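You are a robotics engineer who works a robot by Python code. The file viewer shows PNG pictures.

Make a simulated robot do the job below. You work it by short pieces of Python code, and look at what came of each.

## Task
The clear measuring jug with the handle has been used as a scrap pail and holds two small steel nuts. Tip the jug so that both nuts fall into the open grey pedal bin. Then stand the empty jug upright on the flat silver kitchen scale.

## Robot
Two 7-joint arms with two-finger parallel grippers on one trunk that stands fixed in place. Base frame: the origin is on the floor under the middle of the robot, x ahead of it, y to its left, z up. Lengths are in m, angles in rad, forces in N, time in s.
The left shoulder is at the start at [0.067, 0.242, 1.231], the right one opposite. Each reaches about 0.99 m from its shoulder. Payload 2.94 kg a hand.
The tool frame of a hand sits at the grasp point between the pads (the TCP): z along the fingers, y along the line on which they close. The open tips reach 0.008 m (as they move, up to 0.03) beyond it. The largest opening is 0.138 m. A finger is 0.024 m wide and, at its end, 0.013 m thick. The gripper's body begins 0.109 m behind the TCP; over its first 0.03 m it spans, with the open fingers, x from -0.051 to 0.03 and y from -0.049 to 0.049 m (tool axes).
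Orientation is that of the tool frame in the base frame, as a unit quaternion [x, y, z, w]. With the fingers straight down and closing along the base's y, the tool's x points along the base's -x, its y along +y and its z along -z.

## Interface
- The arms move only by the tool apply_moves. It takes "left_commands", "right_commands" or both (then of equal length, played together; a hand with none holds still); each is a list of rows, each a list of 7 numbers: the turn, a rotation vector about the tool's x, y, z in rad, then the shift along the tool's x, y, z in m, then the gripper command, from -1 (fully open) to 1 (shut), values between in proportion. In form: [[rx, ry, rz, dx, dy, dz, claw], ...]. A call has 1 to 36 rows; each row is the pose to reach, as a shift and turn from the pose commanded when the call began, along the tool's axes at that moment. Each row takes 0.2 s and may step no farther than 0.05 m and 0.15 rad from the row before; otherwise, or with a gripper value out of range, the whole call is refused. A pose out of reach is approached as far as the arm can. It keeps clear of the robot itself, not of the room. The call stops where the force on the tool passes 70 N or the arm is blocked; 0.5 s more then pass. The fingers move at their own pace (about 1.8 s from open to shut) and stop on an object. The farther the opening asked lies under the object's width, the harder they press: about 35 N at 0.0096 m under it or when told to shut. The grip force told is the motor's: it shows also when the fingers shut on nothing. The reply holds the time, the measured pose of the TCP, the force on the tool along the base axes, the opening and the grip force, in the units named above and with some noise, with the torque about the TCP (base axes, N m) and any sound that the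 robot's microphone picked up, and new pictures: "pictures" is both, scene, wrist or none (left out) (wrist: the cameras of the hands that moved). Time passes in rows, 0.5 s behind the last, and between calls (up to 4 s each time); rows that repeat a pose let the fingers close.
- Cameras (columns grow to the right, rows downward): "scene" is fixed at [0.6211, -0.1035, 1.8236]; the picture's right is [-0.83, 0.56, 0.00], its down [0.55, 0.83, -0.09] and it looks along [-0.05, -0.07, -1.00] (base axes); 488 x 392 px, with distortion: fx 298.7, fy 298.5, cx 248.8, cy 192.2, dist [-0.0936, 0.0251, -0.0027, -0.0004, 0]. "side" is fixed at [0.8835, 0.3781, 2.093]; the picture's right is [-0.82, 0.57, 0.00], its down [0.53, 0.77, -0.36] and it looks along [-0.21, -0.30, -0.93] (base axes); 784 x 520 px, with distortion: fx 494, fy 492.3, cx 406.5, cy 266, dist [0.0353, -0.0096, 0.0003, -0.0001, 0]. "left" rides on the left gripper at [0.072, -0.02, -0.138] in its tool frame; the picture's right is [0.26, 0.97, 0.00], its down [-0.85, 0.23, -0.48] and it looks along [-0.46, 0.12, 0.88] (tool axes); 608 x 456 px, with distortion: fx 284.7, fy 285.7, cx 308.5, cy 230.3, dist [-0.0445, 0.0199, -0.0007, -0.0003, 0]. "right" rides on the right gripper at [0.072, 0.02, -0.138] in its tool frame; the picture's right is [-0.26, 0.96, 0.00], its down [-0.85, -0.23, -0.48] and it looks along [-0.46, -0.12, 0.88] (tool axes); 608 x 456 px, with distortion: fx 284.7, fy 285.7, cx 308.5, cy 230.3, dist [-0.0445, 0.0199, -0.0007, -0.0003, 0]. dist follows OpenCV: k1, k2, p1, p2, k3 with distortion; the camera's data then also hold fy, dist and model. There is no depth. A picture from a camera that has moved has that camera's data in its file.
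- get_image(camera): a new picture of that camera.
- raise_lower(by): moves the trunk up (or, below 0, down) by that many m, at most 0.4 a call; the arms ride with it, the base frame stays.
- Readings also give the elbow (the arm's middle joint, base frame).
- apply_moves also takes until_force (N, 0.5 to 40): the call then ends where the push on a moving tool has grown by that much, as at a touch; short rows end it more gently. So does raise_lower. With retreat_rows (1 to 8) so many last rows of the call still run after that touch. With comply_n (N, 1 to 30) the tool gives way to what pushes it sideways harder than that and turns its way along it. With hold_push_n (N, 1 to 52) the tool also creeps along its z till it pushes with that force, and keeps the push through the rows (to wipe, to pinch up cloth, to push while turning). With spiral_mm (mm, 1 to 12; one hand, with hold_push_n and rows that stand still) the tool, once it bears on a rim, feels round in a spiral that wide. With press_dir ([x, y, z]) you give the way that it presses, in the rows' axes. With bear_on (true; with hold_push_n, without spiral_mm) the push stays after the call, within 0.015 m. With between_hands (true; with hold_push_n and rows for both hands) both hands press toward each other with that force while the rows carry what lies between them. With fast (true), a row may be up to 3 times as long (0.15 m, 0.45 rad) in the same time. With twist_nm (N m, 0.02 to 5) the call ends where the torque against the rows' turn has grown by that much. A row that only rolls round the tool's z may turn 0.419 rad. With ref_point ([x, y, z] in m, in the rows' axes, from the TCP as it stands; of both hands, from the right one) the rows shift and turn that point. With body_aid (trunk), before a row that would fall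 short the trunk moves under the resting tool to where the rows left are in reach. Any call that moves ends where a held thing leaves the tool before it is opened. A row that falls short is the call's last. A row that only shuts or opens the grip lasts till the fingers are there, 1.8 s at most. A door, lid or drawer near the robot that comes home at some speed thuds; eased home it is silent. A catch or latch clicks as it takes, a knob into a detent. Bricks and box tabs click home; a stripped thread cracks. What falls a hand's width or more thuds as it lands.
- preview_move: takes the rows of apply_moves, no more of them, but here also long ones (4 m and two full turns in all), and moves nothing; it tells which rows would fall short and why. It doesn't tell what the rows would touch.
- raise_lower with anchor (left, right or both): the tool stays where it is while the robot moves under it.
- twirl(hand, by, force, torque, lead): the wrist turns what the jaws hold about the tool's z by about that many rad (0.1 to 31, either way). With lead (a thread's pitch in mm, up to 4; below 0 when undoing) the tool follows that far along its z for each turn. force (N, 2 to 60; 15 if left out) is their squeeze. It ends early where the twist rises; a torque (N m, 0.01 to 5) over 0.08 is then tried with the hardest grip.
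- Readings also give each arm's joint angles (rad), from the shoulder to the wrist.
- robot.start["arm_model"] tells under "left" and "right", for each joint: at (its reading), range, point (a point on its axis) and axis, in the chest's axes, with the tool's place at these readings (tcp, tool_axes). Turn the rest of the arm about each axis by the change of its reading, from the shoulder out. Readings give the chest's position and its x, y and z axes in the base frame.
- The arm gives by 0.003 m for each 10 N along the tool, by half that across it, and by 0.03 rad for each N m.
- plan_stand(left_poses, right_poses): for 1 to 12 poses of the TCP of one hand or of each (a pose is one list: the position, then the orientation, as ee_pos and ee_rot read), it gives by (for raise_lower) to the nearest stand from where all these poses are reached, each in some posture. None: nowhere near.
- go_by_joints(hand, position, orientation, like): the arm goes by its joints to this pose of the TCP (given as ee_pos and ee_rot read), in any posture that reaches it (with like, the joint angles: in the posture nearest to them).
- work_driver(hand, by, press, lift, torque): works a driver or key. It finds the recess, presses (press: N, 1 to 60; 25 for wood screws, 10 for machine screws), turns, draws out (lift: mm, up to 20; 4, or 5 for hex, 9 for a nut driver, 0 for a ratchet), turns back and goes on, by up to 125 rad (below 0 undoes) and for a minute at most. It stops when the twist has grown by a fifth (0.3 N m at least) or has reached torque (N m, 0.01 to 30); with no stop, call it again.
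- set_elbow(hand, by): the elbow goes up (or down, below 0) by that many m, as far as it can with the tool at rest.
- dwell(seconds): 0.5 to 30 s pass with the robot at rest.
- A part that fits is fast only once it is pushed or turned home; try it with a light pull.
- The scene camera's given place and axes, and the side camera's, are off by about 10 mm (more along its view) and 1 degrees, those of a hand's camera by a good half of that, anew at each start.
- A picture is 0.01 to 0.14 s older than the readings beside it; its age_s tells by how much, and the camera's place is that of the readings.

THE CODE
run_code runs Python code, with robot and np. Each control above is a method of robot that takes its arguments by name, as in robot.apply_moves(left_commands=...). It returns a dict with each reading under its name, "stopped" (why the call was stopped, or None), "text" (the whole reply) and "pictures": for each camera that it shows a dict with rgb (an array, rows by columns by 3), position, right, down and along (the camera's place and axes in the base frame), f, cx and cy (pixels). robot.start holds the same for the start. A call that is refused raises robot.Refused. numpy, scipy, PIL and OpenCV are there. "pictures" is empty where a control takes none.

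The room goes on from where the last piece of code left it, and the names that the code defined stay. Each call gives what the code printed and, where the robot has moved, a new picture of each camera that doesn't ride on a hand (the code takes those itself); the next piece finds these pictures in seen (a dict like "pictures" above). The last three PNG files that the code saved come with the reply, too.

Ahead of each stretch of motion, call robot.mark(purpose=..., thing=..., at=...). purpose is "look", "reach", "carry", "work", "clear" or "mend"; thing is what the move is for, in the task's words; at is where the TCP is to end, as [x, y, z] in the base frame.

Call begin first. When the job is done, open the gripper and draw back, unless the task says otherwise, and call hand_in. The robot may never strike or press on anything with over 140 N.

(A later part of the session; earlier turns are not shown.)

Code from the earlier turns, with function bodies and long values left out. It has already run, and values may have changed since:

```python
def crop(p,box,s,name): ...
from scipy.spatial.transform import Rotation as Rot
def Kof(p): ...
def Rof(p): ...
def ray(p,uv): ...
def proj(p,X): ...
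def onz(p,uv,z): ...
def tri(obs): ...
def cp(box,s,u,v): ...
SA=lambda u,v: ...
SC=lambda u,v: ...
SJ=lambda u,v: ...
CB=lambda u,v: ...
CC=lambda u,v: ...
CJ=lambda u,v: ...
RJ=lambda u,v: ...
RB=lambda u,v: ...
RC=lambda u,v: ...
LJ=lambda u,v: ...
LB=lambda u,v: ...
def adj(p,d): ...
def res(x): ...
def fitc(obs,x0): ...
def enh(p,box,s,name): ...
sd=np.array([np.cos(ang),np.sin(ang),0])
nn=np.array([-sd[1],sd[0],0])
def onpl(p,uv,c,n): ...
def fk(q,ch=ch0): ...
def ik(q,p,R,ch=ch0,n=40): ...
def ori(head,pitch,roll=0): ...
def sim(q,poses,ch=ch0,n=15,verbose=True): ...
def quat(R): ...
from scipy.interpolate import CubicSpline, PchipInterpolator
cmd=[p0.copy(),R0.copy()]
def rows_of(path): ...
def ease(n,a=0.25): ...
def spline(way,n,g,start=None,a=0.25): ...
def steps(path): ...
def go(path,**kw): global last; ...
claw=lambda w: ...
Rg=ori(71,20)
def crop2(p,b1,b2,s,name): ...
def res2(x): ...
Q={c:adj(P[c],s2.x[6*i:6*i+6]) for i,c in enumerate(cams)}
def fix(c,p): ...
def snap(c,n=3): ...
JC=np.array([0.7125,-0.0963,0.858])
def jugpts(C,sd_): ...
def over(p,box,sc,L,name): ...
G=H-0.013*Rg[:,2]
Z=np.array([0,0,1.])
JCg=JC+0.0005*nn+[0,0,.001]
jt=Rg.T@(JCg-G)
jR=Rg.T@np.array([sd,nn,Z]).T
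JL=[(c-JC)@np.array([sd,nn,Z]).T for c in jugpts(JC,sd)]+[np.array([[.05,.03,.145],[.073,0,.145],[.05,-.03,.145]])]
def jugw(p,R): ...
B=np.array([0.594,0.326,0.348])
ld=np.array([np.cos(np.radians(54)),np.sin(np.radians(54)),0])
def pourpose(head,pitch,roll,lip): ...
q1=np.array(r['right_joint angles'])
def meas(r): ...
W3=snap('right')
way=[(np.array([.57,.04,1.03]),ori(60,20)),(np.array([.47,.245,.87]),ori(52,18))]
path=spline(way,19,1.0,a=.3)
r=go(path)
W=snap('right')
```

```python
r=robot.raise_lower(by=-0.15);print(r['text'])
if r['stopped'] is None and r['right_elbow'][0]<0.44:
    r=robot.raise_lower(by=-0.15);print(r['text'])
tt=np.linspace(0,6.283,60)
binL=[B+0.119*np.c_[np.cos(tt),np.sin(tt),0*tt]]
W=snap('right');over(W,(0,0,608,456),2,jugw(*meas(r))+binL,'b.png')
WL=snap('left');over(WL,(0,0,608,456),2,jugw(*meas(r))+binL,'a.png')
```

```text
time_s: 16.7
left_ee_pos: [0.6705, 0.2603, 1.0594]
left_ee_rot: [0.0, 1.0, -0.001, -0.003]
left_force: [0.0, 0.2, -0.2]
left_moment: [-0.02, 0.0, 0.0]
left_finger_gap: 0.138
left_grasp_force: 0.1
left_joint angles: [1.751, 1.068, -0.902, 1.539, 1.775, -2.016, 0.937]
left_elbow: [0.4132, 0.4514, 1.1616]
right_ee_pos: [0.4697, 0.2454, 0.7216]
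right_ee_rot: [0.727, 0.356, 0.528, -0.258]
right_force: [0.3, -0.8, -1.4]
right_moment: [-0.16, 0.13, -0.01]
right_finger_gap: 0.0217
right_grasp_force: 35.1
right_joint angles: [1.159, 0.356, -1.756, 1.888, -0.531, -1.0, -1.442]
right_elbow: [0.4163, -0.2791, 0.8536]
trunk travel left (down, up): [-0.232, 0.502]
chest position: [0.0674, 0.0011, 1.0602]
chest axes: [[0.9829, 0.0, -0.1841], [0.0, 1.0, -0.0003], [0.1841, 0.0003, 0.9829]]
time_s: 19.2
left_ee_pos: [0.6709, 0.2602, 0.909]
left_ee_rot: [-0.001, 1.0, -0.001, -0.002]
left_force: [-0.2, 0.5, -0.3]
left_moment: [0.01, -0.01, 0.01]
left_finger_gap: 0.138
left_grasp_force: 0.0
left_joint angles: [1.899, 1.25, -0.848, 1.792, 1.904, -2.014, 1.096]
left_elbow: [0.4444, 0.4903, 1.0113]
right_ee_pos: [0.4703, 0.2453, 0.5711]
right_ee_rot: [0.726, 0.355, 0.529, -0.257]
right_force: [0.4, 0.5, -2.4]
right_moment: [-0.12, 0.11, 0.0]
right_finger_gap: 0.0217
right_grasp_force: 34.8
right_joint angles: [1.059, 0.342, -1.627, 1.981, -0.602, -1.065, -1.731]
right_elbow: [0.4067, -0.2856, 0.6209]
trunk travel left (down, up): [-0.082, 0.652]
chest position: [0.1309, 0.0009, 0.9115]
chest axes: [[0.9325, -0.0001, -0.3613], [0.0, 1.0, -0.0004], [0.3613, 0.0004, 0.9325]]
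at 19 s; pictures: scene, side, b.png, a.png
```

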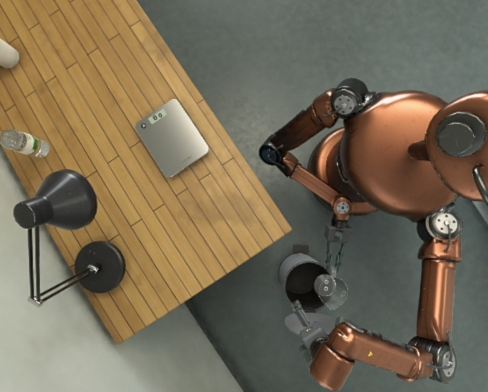

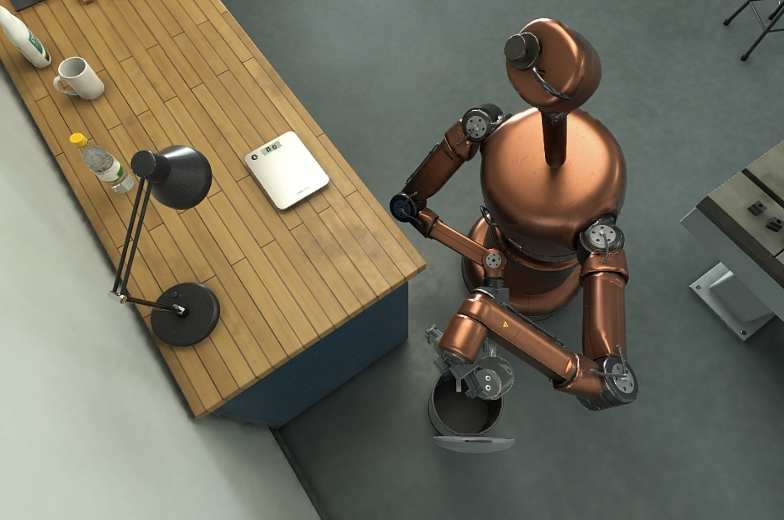

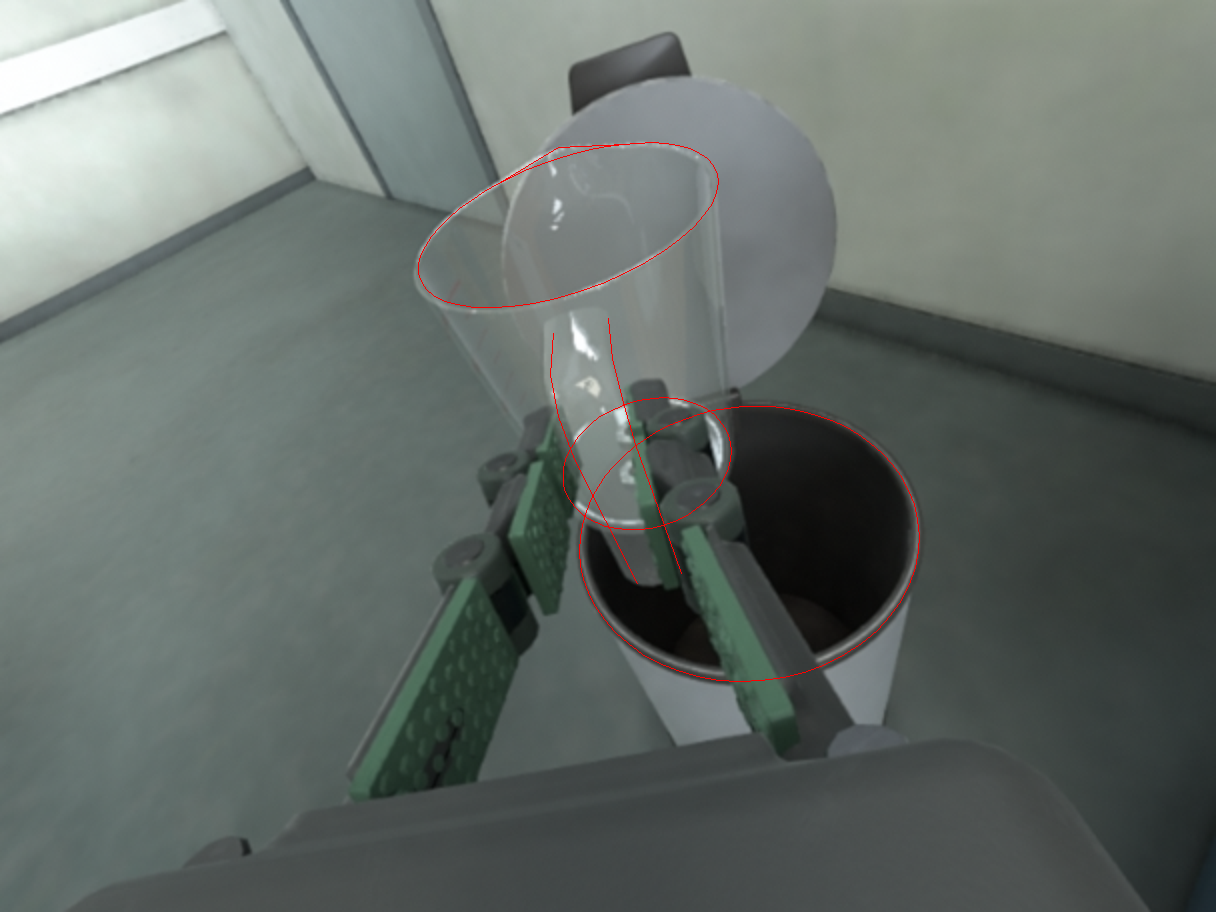

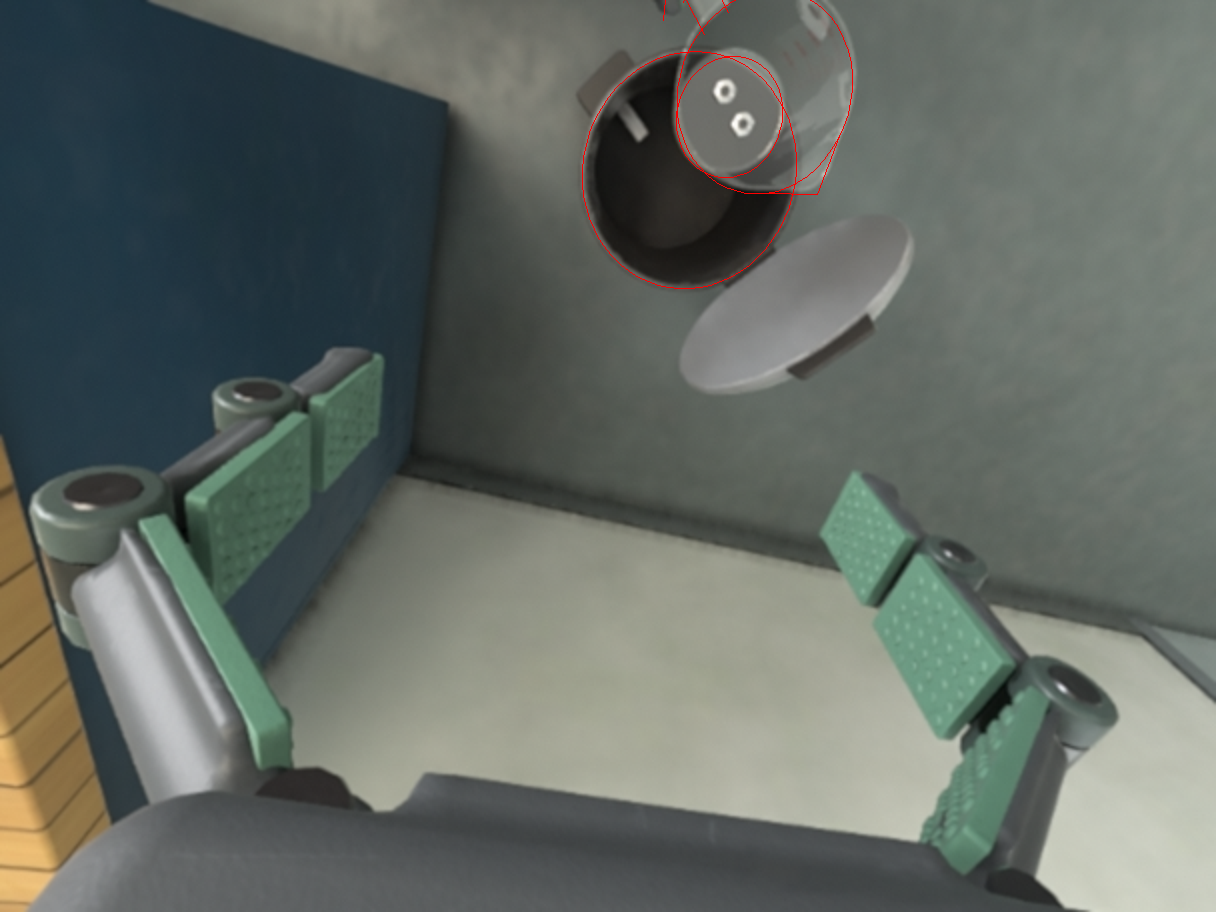

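```python
cmd[0]=np.array([.47,.245,.5703])
rt=np.array([ld[1],-ld[0],0])
def lowpose(pitch,roll,lip):
    R=ori(52,pitch,roll);L=jugw(np.zeros(3),R)[1]
    u=R@jR[:,2];d=-Z+u*u[2];d/=np.linalg.norm(d)
    return lip-(R@(jt+jR@[0,0,.145])+.0585*d),R
LIP=B-0.02*ld-0.025*rt+[0,0,.05]
way=[lowpose(12,80,LIP+[0,0,.02]),lowpose(10,108,LIP),lowpose(10,136,LIP)]
rolls=np.array([0,80,108,136.]);pit=PchipInterpolator(rolls,[18,12,10,10]);pp=PchipInterpolator(rolls,np.array([cmd[0]]+[w[0] for w in way]))
inc=np.array([2,4.5,7,7.5,7.5,7.5,7.5,7.5,7.5,7,6.5,6,5,4.5,4,4,4,3.5,3.5,3.5,3.5,3.5,3.5,3.5,3.5,3.5,3,2,1]);ra=np.cumsum(inc)*136/inc.sum()
ppath=[(pp(a),ori(52,float(pit(a)),a),1.0) for a in ra]
ch=(np.array(r['chest position']),np.array(r['chest axes']).T);q=np.array(r['right_joint angles'])
for a,(p,R,g) in zip(ra,ppath):
    L=jugw(p,R);u=R@jR[:,2];al=np.vstack(L);low=L[1][L[1][:,2].argmin()]-B
    q,e=ik(q,p,R,ch)
    print('%.0f'%a,p,'tilt %.0f'%np.degrees(np.arccos(u[2])),'lip',np.round([low@ld,low@rt,low[2]],3),'lid %.3f'%(0.12-((al-B)@ld).max()),'minz %.3f'%al[:,2].min(),np.round(q,2),np.round(fk(q,ch)[2][3],2))
print(steps(ppath));print(robot.preview_move(right_commands=rows_of(ppath))['text'])
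```

```text
2 [0.4686 0.2485 0.5662] tilt 3 lip [-0.079 -0.014  0.248] lid 0.080 minz 0.454 [ 1.04  0.33 -1.62  1.96 -0.61 -1.05 -1.7 ] [ 0.4  -0.28  0.62]
6 [0.4657 0.2559 0.5574] tilt 7 lip [-0.053  0.002  0.235] lid 0.076 minz 0.444 [ 1.    0.31 -1.6   1.92 -0.64 -1.02 -1.64] [ 0.39 -0.28  0.6 ]
13 [0.4618 0.2662 0.5445] tilt 13 lip [-0.042  0.001  0.216] lid 0.071 minz 0.428 [ 0.94  0.27 -1.58  1.86 -0.69 -0.97 -1.53] [ 0.37 -0.27  0.59]
21 [0.4585 0.2755 0.532 ] tilt 20 lip [-0.033 -0.     0.195] lid 0.067 minz 0.413 [ 0.88  0.24 -1.55  1.8  -0.74 -0.92 -1.41] [ 0.35 -0.26  0.58]
28 [0.4559 0.2832 0.5208] tilt 27 lip [-0.031 -0.003  0.175] lid 0.065 minz 0.402 [ 0.82  0.21 -1.52  1.74 -0.79 -0.86 -1.29] [ 0.33 -0.26  0.57]
36 [0.4539 0.2894 0.511 ] tilt 34 lip [-0.03  -0.006  0.156] lid 0.063 minz 0.392 [ 0.77  0.19 -1.48  1.69 -0.84 -0.81 -1.17] [ 0.31 -0.25  0.56]
43 [0.4525 0.2943 0.5026] tilt 41 lip [-0.023 -0.006  0.137] lid 0.061 minz 0.386 [ 0.72  0.17 -1.45  1.65 -0.9  -0.75 -1.04] [ 0.29 -0.25  0.55]
51 [0.4516 0.298  0.4957] tilt 49 lip [-0.023 -0.009  0.12 ] lid 0.056 minz 0.383 [ 0.67  0.15 -1.41  1.61 -0.95 -0.69 -0.91] [ 0.27 -0.25  0.54]
58 [0.4511 0.3006 0.4902] tilt 56 lip [-0.023 -0.013  0.105] lid 0.052 minz 0.382 [ 0.63  0.13 -1.37  1.58 -1.   -0.64 -0.78] [ 0.26 -0.24  0.54]
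65 [0.4508 0.3022 0.4865] tilt 62 lip [-0.024 -0.017  0.092] lid 0.048 minz 0.384 [ 0.59  0.11 -1.34  1.55 -1.05 -0.59 -0.66] [ 0.24 -0.24  0.54]
71 [0.4507 0.3031 0.4843] tilt 69 lip [-0.018 -0.018  0.082] lid 0.046 minz 0.388 [ 0.55  0.1  -1.3   1.53 -1.09 -0.55 -0.55] [ 0.23 -0.24  0.53]
77 [0.4507 0.3034 0.4834] tilt 74 lip [-0.019 -0.023  0.073] lid 0.044 minz 0.393 [ 0.52  0.08 -1.27  1.52 -1.12 -0.51 -0.45] [ 0.22 -0.23  0.53]
82 [0.4509 0.3032 0.4833] tilt 79 lip [-0.019 -0.026  0.067] lid 0.043 minz 0.399 [ 0.49  0.07 -1.25  1.52 -1.15 -0.48 -0.37] [ 0.21 -0.23  0.53]
87 [0.4526 0.3015 0.4839] tilt 83 lip [-0.02  -0.028  0.063] lid 0.042 minz 0.405 [ 0.47  0.07 -1.22  1.51 -1.17 -0.45 -0.29] [ 0.2  -0.23  0.53]
91 [0.4552 0.2989 0.4847] tilt 87 lip [-0.021 -0.028  0.06 ] lid 0.042 minz 0.408 [ 0.45  0.07 -1.2   1.51 -1.19 -0.43 -0.23] [ 0.19 -0.23  0.53]
95 [0.4584 0.2956 0.4857] tilt 91 lip [-0.022 -0.028  0.057] lid 0.042 minz 0.405 [ 0.44  0.07 -1.18  1.52 -1.21 -0.4  -0.17] [ 0.19 -0.23  0.53]
99 [0.4619 0.2918 0.4869] tilt 95 lip [-0.023 -0.028  0.055] lid 0.042 minz 0.403 [ 0.42  0.07 -1.15  1.52 -1.21 -0.37 -0.11] [ 0.18 -0.23  0.53]
102 [0.4649 0.2884 0.4881] tilt 98 lip [-0.017 -0.024  0.053] lid 0.042 minz 0.401 [ 0.41  0.06 -1.13  1.53 -1.21 -0.35 -0.06] [ 0.18 -0.23  0.53]
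106 [0.4678 0.2851 0.4893] tilt 101 lip [-0.019 -0.024  0.051] lid 0.043 minz 0.399 [ 0.39  0.06 -1.11  1.54 -1.2  -0.33 -0.03] [ 0.17 -0.23  0.53]
109 [0.4703 0.2821 0.4904] tilt 104 lip [-0.02  -0.025  0.049] lid 0.043 minz 0.397 [ 0.38  0.06 -1.1   1.54 -1.19 -0.32  0.  ] [ 0.17 -0.23  0.53]
113 [0.4727 0.279  0.4918] tilt 107 lip [-0.021 -0.026  0.048] lid 0.044 minz 0.396 [ 0.37  0.06 -1.09  1.56 -1.16 -0.31  0.03] [ 0.17 -0.23  0.53]
116 [0.4751 0.2757 0.4933] tilt 110 lip [-0.023 -0.027  0.047] lid 0.045 minz 0.395 [ 0.36  0.06 -1.08  1.57 -1.13 -0.3   0.05] [ 0.16 -0.23  0.53]
120 [0.4776 0.2723 0.495 ] tilt 113 lip [-0.018 -0.024  0.047] lid 0.046 minz 0.395 [ 0.36  0.06 -1.07  1.58 -1.1  -0.3   0.07] [ 0.16 -0.24  0.53]
123 [0.48   0.2688 0.4968] tilt 116 lip [-0.019 -0.025  0.047] lid 0.047 minz 0.395 [ 0.35  0.07 -1.06  1.59 -1.06 -0.29  0.09] [ 0.16 -0.24  0.53]
127 [0.4825 0.265  0.4988] tilt 119 lip [-0.021 -0.026  0.047] lid 0.048 minz 0.395 [ 0.35  0.07 -1.06  1.61 -1.03 -0.29  0.11] [ 0.16 -0.24  0.53]
130 [0.485  0.2612 0.501 ] tilt 122 lip [-0.023 -0.027  0.048] lid 0.049 minz 0.396 [ 0.34  0.07 -1.05  1.62 -0.99 -0.29  0.13] [ 0.16 -0.24  0.53]
133 [0.4871 0.2578 0.5029] tilt 125 lip [-0.018 -0.024  0.049] lid 0.051 minz 0.397 [ 0.34  0.08 -1.05  1.64 -0.96 -0.29  0.15] [ 0.16 -0.24  0.53]
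135 [0.4885 0.2555 0.5042] tilt 127 lip [-0.019 -0.024  0.05 ] lid 0.051 minz 0.398 [ 0.34  0.08 -1.05  1.65 -0.93 -0.3   0.16] [ 0.15 -0.24  0.53]
136 [0.4892 0.2544 0.5048] tilt 127 lip [-0.02  -0.025  0.05 ] lid 0.052 minz 0.398 [ 0.34  0.08 -1.05  1.65 -0.92 -0.3   0.17] [ 0.15 -0.24  0.53]
(np.float64(0.016874965359931392), 0.13032197993033867)
every row is in reach
at 19 s; pictures: scene, side
```

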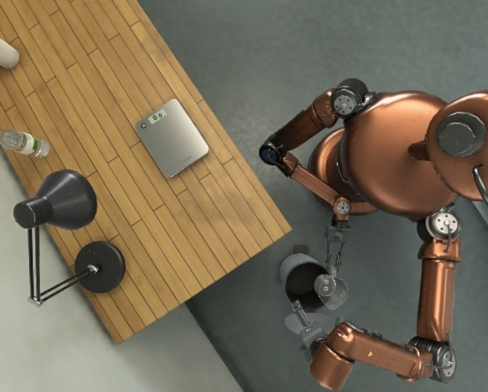

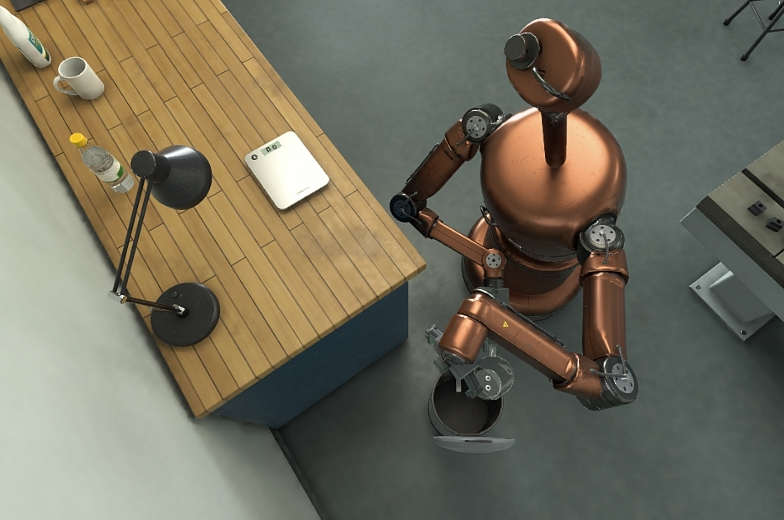

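```python
def ppose(a): return (pp(a),ori(52,float(pit(a)),a),1.0)
robot.mark(purpose='work',thing='measuring jug',at=pp(136).tolist())
path=[ppose(a) for a in 80*ease(13,.2)];print(steps(path))
r=go(path)
W=snap('right');over(W,(0,0,608,456),2,jugw(*meas(r))+binL,'b.png')
WL=snap('left');over(WL,(230,0,490,220),4,jugw(*meas(r))+binL,'a.png')
```

```text
(np.float64(0.017967125269069472), 0.13385436951795956)
time_s: 22.3
left_ee_pos: [0.672, 0.2605, 0.9091]
left_ee_rot: [-0.001, 1.0, 0.0, -0.002]
left_force: [0.2, -0.2, 0.0]
left_moment: [0.01, -0.03, -0.01]
left_finger_gap: 0.138
left_grasp_force: 0.1
left_joint angles: [1.897, 1.251, -0.846, 1.794, 1.904, -2.012, 1.096]
left_elbow: [0.4476, 0.4917, 1.0105]
right_ee_pos: [0.4504, 0.3029, 0.4846]
right_ee_rot: [0.755, -0.188, 0.255, -0.575]
right_force: [0.7, 0.1, -2.3]
right_moment: [-0.16, 0.12, -0.01]
right_finger_gap: 0.0217
right_grasp_force: 35.1
right_joint angles: [0.501, 0.075, -1.257, 1.525, -1.121, -0.497, -0.431]
right_elbow: [0.2089, -0.2328, 0.5287]
right joints allow a turn about the tool's z of: [0.175, -4.014]
trunk travel left (down, up): [-0.082, 0.652]
chest position: [0.1307, 0.001, 0.9115]
chest axes: [[0.9325, -0.0001, -0.3611], [0.0, 1.0, -0.0004], [0.3611, 0.0004, 0.9325]]
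cmd [0.4507 0.3035 0.4833] [0.754061405094349, -0.18800862415329667, 0.2559676632747607, -0.5749127846454442]
at 22 s; pictures: scene, side, b.png, a.png
```

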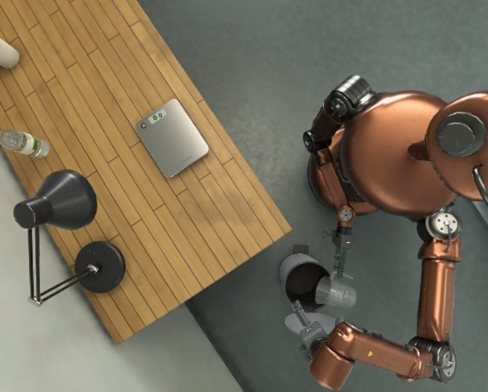

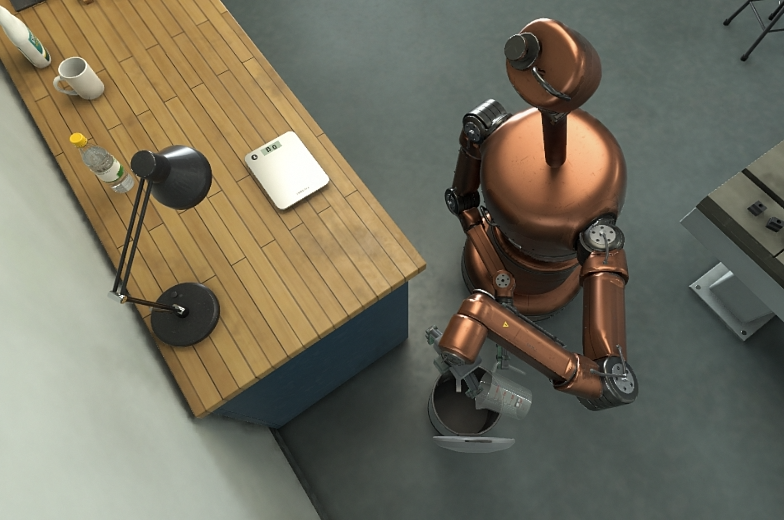

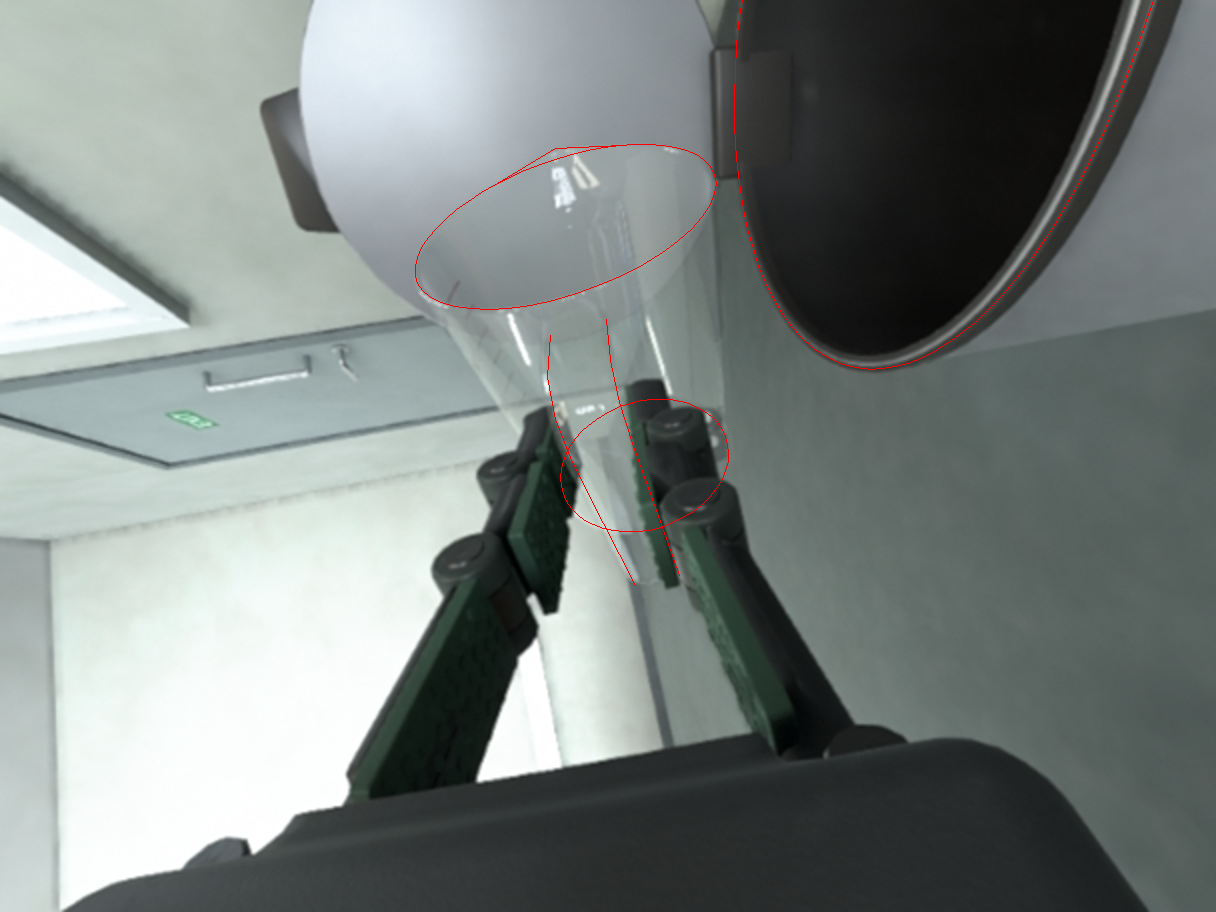

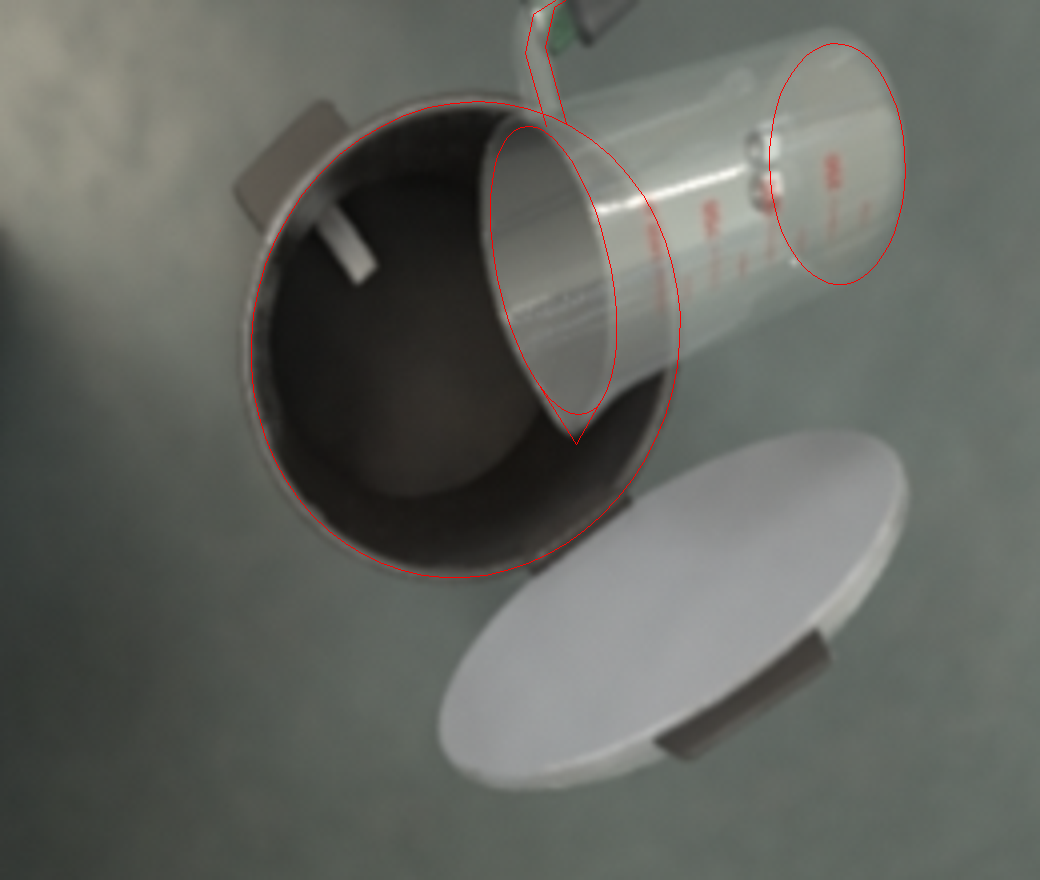

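```python
path=[ppose(80+a) for a in 56*ease(17,.15)];print(steps(path))
pv=robot.preview_move(right_commands=rows_of(path));print(pv)
```

```text
(np.float64(0.005600773244036935), 0.06757131211937546)
{'stopped': None, 'text': 'every row is in reach', 'every row is in reach': '', 'pictures': {}}
at 22 s; pictures: scene, side
```

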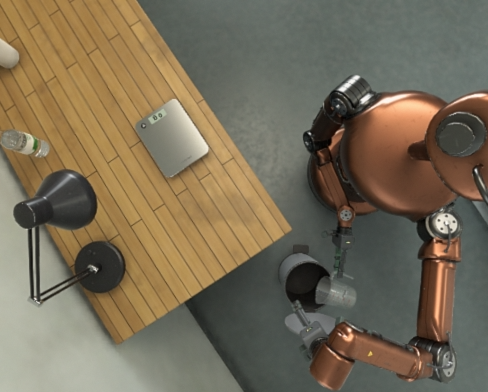

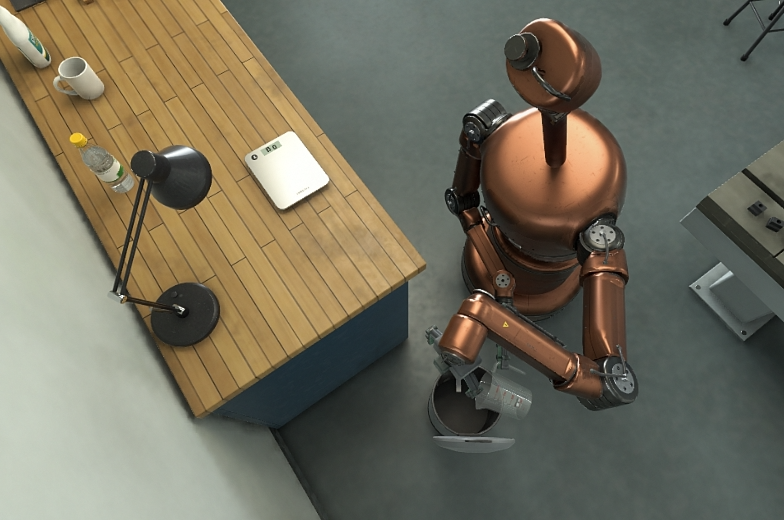

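```python
r=go(path)
W=snap('right');over(W,(0,0,608,456),2,jugw(*meas(r))+binL,'b.png')
WL=snap('left');over(WL,(230,0,490,220),4,[],'a.png')
```

```text
time_s: 26.1
left_ee_pos: [0.672, 0.2605, 0.9091]
left_ee_rot: [-0.001, 1.0, 0.0, -0.002]
left_force: [-0.5, 0.4, -0.4]
left_moment: [-0.03, 0.0, 0.0]
left_finger_gap: 0.138
left_grasp_force: 0.0
left_joint angles: [1.897, 1.251, -0.846, 1.794, 1.904, -2.012, 1.096]
left_elbow: [0.4476, 0.4917, 1.0105]
right_ee_pos: [0.4887, 0.2554, 0.5063]
right_ee_rot: [-0.567, 0.514, 0.043, 0.642]
right_force: [1.0, 0.0, -1.5]
right_moment: [-0.14, 0.1, -0.01]
right_finger_gap: 0.0217
right_grasp_force: 34.6
right_joint angles: [0.326, 0.07, -1.04, 1.653, -0.916, -0.293, 0.143]
right_elbow: [0.1506, -0.2406, 0.5271]
right joints allow a turn about the tool's z of: [0.175, -4.887]
trunk travel left (down, up): [-0.082, 0.652]
chest position: [0.1307, 0.0009, 0.9115]
chest axes: [[0.9325, -0.0001, -0.3611], [0.0, 1.0, -0.0003], [0.3611, 0.0003, 0.9325]]
heard: thud, thud
cmd [0.4892 0.2544 0.5048] [-0.5692819639895805, 0.5125837827220356, 0.04483859701814825, 0.6412218113757352]
at 26 s; pictures: scene, side, b.png, a.png
```

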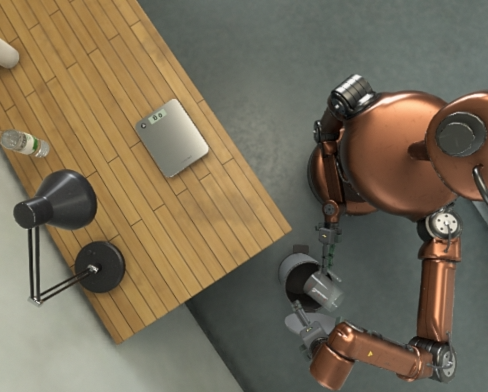

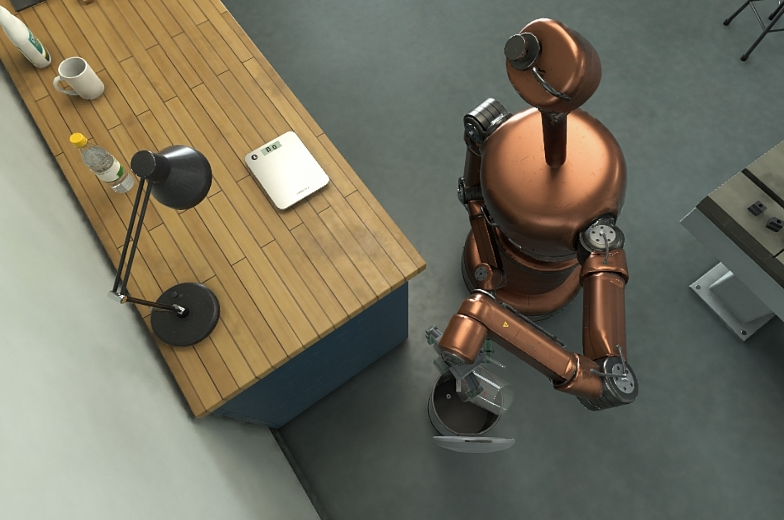

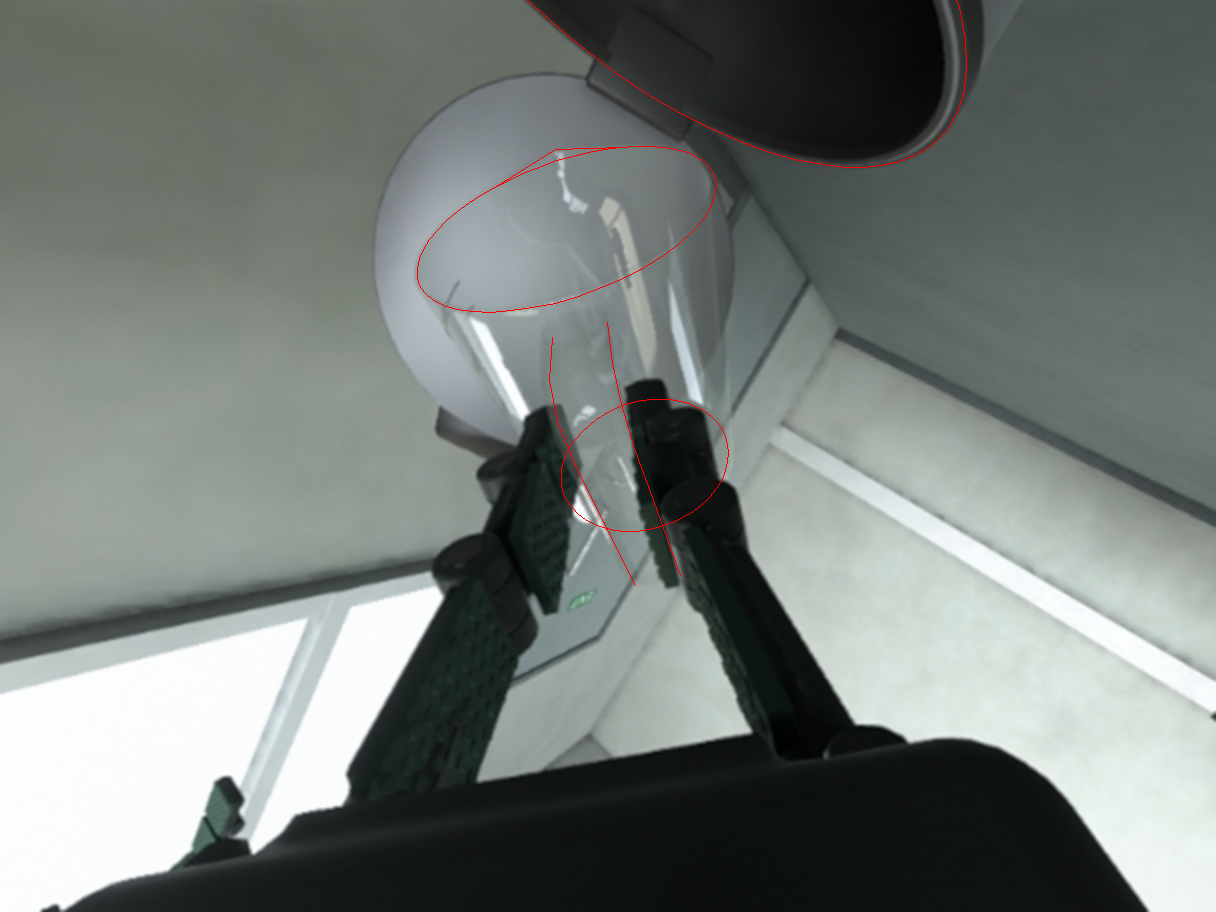

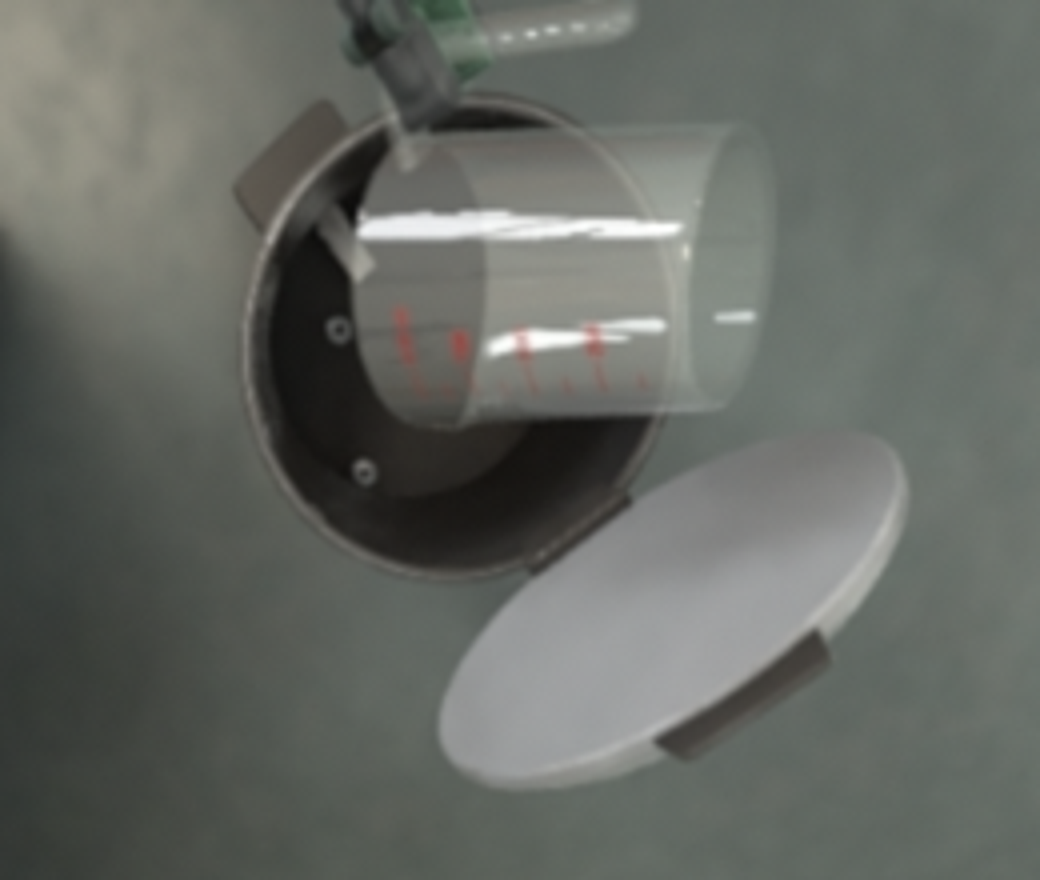

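```python
cs=np.array([onz(Q['side'],SC(*u),.877) for u in [(75,325),(510,80),(865,550),(410,820)]]);print(cs,cs.mean(0))
SCALE=np.array([cs.mean(0)[0]+0.001,cs.mean(0)[1]+0.012,0.8765])
Rp=ori(25,20); PL=SCALE-Rp@jt; print(PL)
robot.mark(purpose='carry',thing='measuring jug',at=PL.tolist())
path=spline([(np.array([.47,.24,.575]),ori(52,19))],20,1.0,a=.18);print(steps(path))
q=np.array(r['right_joint angles']);ok=True
for p,R,g in path:
    al=np.vstack(jugw(p,R));q,e=ik(q,p,R,ch);eb=fk(q,ch)[2][3]
    ok&=al[:,2].min()>.385 and ((al-B)@ld).max()<.085 and eb[0]<.45
print(ok,eb)
if ok:
    r=go(path)
    if r['stopped'] is None and r['right_elbow'][0]<0.42:
        r=robot.raise_lower(by=0.3);print(r['text'])
```

```text
[[ 0.7895 -0.571   0.877 ]
 [ 0.6277 -0.5742  0.877 ]
 [ 0.6272 -0.3558  0.877 ]
 [ 0.7915 -0.3539  0.877 ]] [ 0.709  -0.4638  0.877 ]
[ 0.6144 -0.4958  0.9929]
(np.float64(0.004509271238541961), 0.14449488524839646)
False [ 0.4794 -0.2617  0.6926]
at 26 s; pictures: none, as the robot has not moved
```

```python
def chest(dz):
    k=[-.3,-.15,0];f=lambda v:float(np.polyval(np.polyfit(k,v,2),dz))
    return np.array([f([.1309,.0674,.0246]),0,f([.9115,1.0602,1.2114])]),Rot.from_rotvec([0,f(np.arcsin([.3613,.1841,.0665])),0]).as_matrix()
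path=[ppose(136-a) for a in 136*ease(21,.18)];print(steps(path))
q=np.array(r['right_joint angles'])
for p,R,g in path: q,e=ik(q,p,R,ch)
print(q,fk(q,ch)[2][3])
for dz in np.linspace(-.3,0,16):
    q,e=ik(q,p+[0,0,dz+.3],R,chest(dz));print(round(dz,2),fk(q,chest(dz))[2][3])
way=[(np.array([.46,.10,1.02]),ori(50,20)),(np.array([.52,-.15,1.06]),ori(40,20)),(PL+[-.01,.03,.06],Rp),(PL,Rp)]
sim(q,way)
```

```text
(np.float64(0.01682277954896769), 0.13832255540637947)
[ 1.0389  0.3399 -1.6114  1.9801 -0.6012 -1.0544 -1.7519] [ 0.4038 -0.2854  0.6157]
-0.3 [ 0.4039 -0.2854  0.6155]
-0.28 [ 0.4001 -0.2869  0.6413]
-0.26 [ 0.3963 -0.2883  0.6669]
-0.24 [ 0.3924 -0.2895  0.6923]
-0.22 [ 0.3884 -0.2906  0.7174]
-0.2 [ 0.3843 -0.2916  0.7423]
-0.18 [ 0.3803 -0.2924  0.767 ]
-0.16 [ 0.3763 -0.2931  0.7914]
-0.14 [ 0.3723 -0.2937  0.8155]
-0.12 [ 0.3684 -0.2943  0.8394]
-0.1 [ 0.3645 -0.2947  0.8631]
-0.08 [ 0.3608 -0.295   0.8865]
-0.06 [ 0.3572 -0.2953  0.9096]
-0.04 [ 0.3537 -0.2955  0.9325]
-0.02 [ 0.3504 -0.2956  0.9552]
0.0 [ 0.3473 -0.2957  0.9777]
[ 1.1   0.78 -1.54  2.41 -0.22 -1.02 -1.68] err 0.000/0.000 turn 3 elb [ 0.37 -0.43  1.09] wr [ 0.3  -0.08  1.11]
[ 0.85  1.57 -1.27  2.45 -0.39 -0.43 -1.38] err 0.000/0.000 turn 10 elb [ 0.17 -0.61  1.23] wr [ 0.34 -0.31  1.15]
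[-0.16  1.4   0.04  1.75 -0.81  0.36 -1.03] err 0.000/0.000 turn 15 elb [ 0.04 -0.62  1.15] wr [ 0.39 -0.57  1.14]
[-0.09  1.25 -0.02  1.61 -0.82  0.45 -1.19] err 0.000/0.000 turn 0 elb [ 0.05 -0.6   1.09] wr [ 0.4  -0.6   1.08]
at 26 s; pictures: none, as the robot has not moved
```

```python
r=go(path)
if r['stopped'] is None and r['right_elbow'][0]<0.43:
    r=robot.raise_lower(by=0.3);print(r['text'])
W=snap('right');over(W,(130,20,450,330),4,jugw(*meas(r)),'b.png')
```

```text
time_s: 30.7
left_ee_pos: [0.6721, 0.2604, 0.909]
left_ee_rot: [-0.001, 1.0, 0.0, -0.002]
left_force: [0.3, 0.4, -0.3]
left_moment: [0.02, -0.02, 0.01]
left_finger_gap: 0.138
left_grasp_force: 0.0
left_joint angles: [1.899, 1.251, -0.846, 1.794, 1.904, -2.012, 1.096]
left_elbow: [0.4476, 0.4917, 1.0105]
right_ee_pos: [0.4699, 0.2449, 0.5687]
right_ee_rot: [0.727, 0.355, 0.527, -0.26]
right_force: [0.1, 1.0, -0.7]
right_moment: [-0.09, 0.13, 0.0]
right_finger_gap: 0.0217
right_grasp_force: 34.3
right_joint angles: [1.044, 0.34, -1.613, 1.981, -0.599, -1.052, -1.747]
right_elbow: [0.4025, -0.2861, 0.6161]
right joints allow a turn about the tool's z of: [2.443, -2.967]
trunk travel left (down, up): [-0.082, 0.652]
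chest position: [0.1309, 0.0008, 0.9111]
chest axes: [[0.9323, -0.0001, -0.3616], [0.0, 1.0, -0.0003], [0.3616, 0.0002, 0.9323]]
cmd [0.47   0.245  0.5703] [0.7271396578990493, 0.3546497075959983, 0.5282978852629286, -0.25766809511315864]
time_s: 35.2
left_ee_pos: [0.6721, 0.2596, 1.2084]
left_ee_rot: [0.0, 1.0, 0.001, 0.001]
left_force: [0.3, 0.9, 1.1]
left_moment: [0.01, -0.02, -0.02]
left_finger_gap: 0.138
left_grasp_force: 0.2
left_joint angles: [1.663, 0.934, -0.93, 1.339, 1.679, -2.009, 0.815]
left_elbow: [0.3895, 0.4216, 1.3143]
right_ee_pos: [0.4703, 0.2461, 0.8715]
right_ee_rot: [0.726, 0.356, 0.529, -0.258]
right_force: [0.6, 0.1, -1.7]
right_moment: [-0.1, 0.09, 0.01]
right_finger_gap: 0.0217
right_grasp_force: 34.8
right_joint angles: [0.911, 0.335, -1.588, 1.799, -0.511, -0.822, -1.614]
right_elbow: [0.3395, -0.2938, 0.9716]
trunk travel left (down, up): [-0.382, 0.352]
chest position: [0.0252, 0.0004, 1.2107]
chest axes: [[0.9978, 0.0, -0.0664], [0.0, 1.0, -0.0002], [0.0664, 0.0002, 0.9978]]
at 35 s; pictures: scene, side, b.png
```

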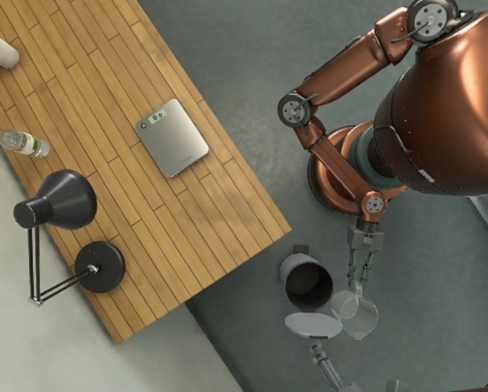

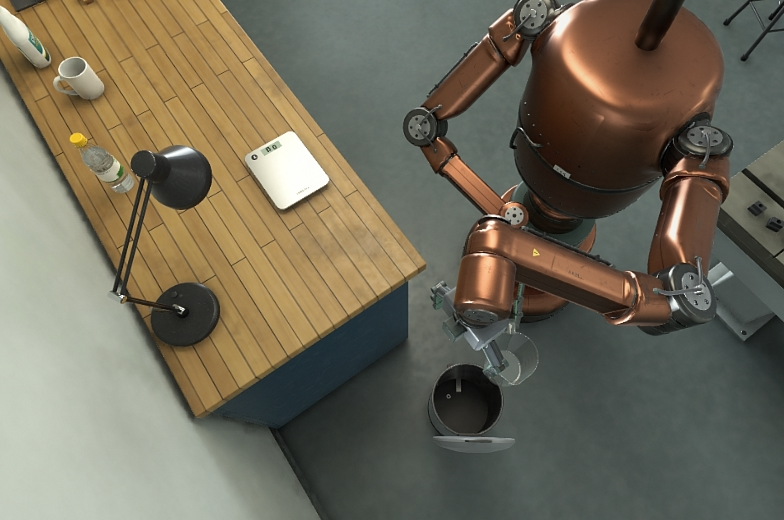

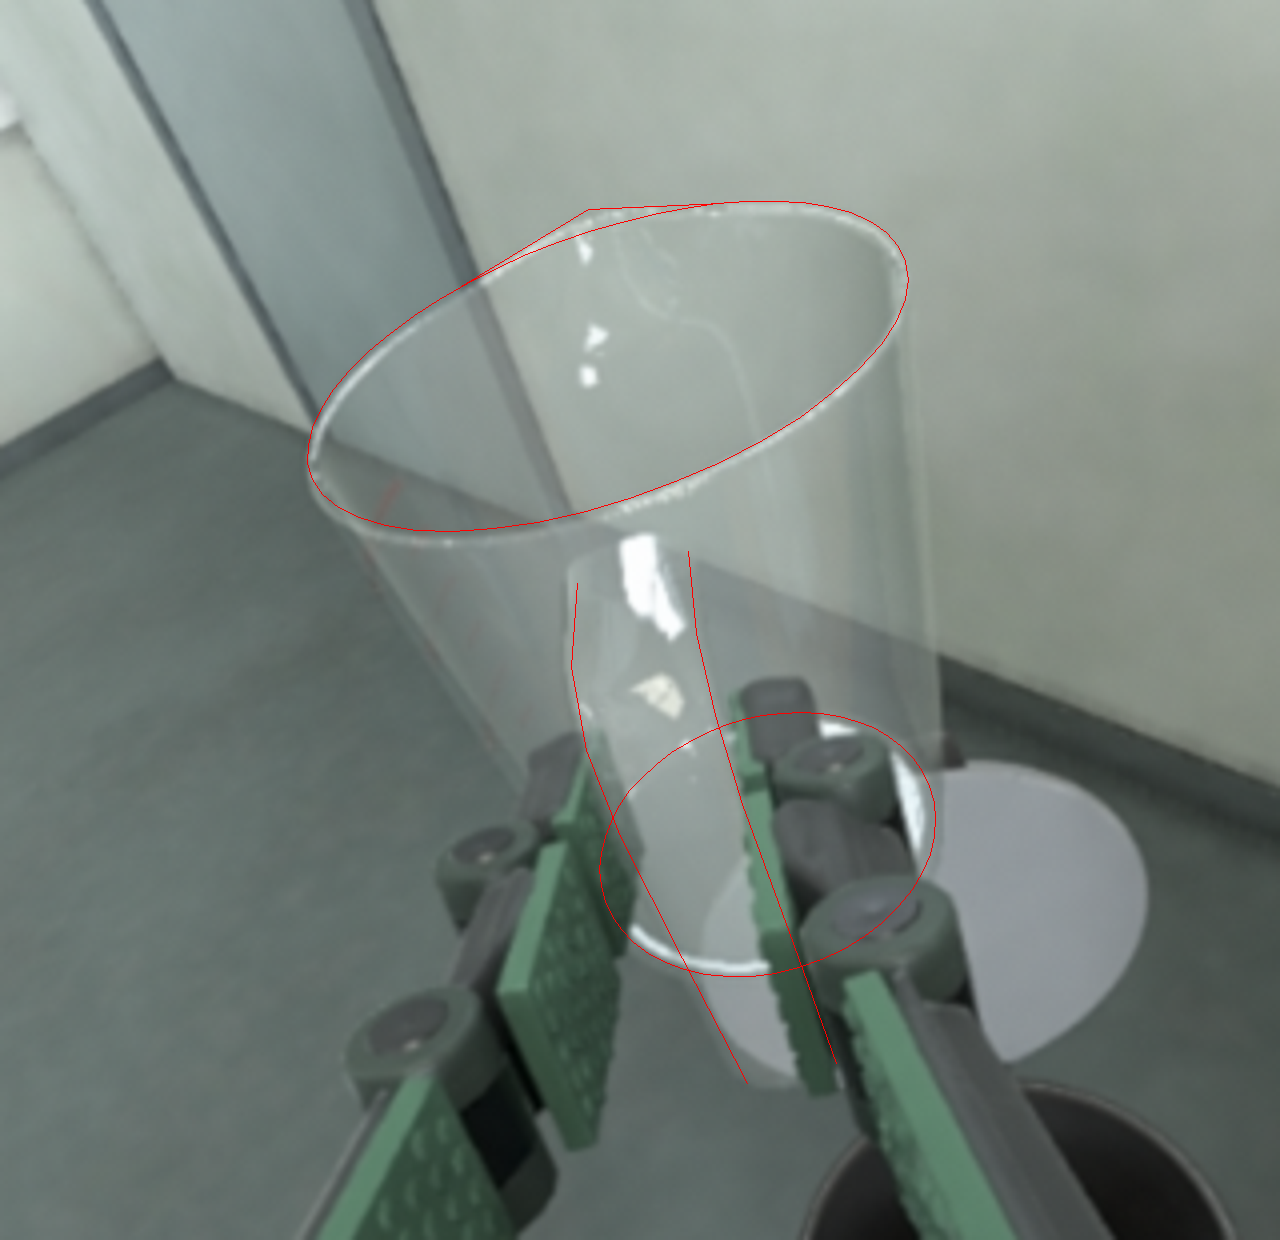

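```python
cmd[0]=np.array([.47,.245,.8705])
Rp=ori(20,20); PL=SCALE-Rp@jt
way=[(np.array([.505,.07,1.035]),ori(46,20)),(PL+[-.012,.075,.05],ori(22,20)),(PL+[0,0,.015],Rp)]
path=spline(way,26,1.0,a=.25);print(steps(path))
q=np.array(r['right_joint angles']);mc=9
for p,R,g in path:
    al=np.vstack(jugw(p,R));q,e=ik(q,p,R)
    d=np.linalg.norm(np.maximum(0,np.c_[.55-al[:,0],al[:,1],al[:,2]-.86]),axis=1).min();mc=min(mc,d)
pv=robot.preview_move(right_commands=rows_of(path))['text'];print(mc,q,pv)
if mc>.03 and pv.startswith('every'):
    robot.mark(purpose='carry',thing='measuring jug',at=PL.tolist())
    r=go(path)
    scL=[np.vstack([cs,cs[:1]])]
    W=snap('right');over(W,(0,0,608,456),2,jugw(*meas(r))+scL,'b.png')
    over(snap('side'),(225,100,345,220),8,jugw(PL,Rp)[:1]+scL,'a.png')
```

```text
(np.float64(0.04435603289296214), 0.04221771596814922)
0.034499999999999864 [-0.142   1.3316 -0.0311  1.7129 -0.8723  0.2793 -1.0296] every row is in reach
time_s: 40.9
left_ee_pos: [0.6715, 0.2596, 1.2092]
left_ee_rot: [0.0, 1.0, 0.001, 0.001]
left_force: [0.4, -0.3, -0.2]
left_moment: [-0.01, 0.02, 0.02]
left_finger_gap: 0.138
left_grasp_force: 0.1
left_joint angles: [1.662, 0.935, -0.93, 1.34, 1.677, -2.007, 0.815]
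left_elbow: [0.3864, 0.4196, 1.3132]
right_ee_pos: [0.6113, -0.4879, 1.0095]
right_ee_rot: [0.807, 0.143, 0.565, -0.1]
right_force: [1.1, -0.2, -2.1]
right_moment: [-0.07, 0.17, 0.0]
right_finger_gap: 0.0217
right_grasp_force: 35.1
right_joint angles: [-0.152, 1.358, -0.054, 1.724, -0.775, 0.253, -1.108]
right_elbow: [0.0378, -0.6152, 1.1265]
right joints allow a turn about the tool's z of: [6.283, -2.269]
trunk travel left (down, up): [-0.382, 0.352]
chest position: [0.0237, -0.0001, 1.2113]
chest axes: [[0.9978, 0.0, -0.0662], [0.0, 1.0, 0.0002], [0.0662, -0.0002, 0.9978]]
cmd [ 0.6109 -0.4873  1.0079] [0.8067072841115988, 0.142244259722924, 0.5648625214636235, -0.09960050292505124]
at 41 s; pictures: scene, side, b.png, a.png
```

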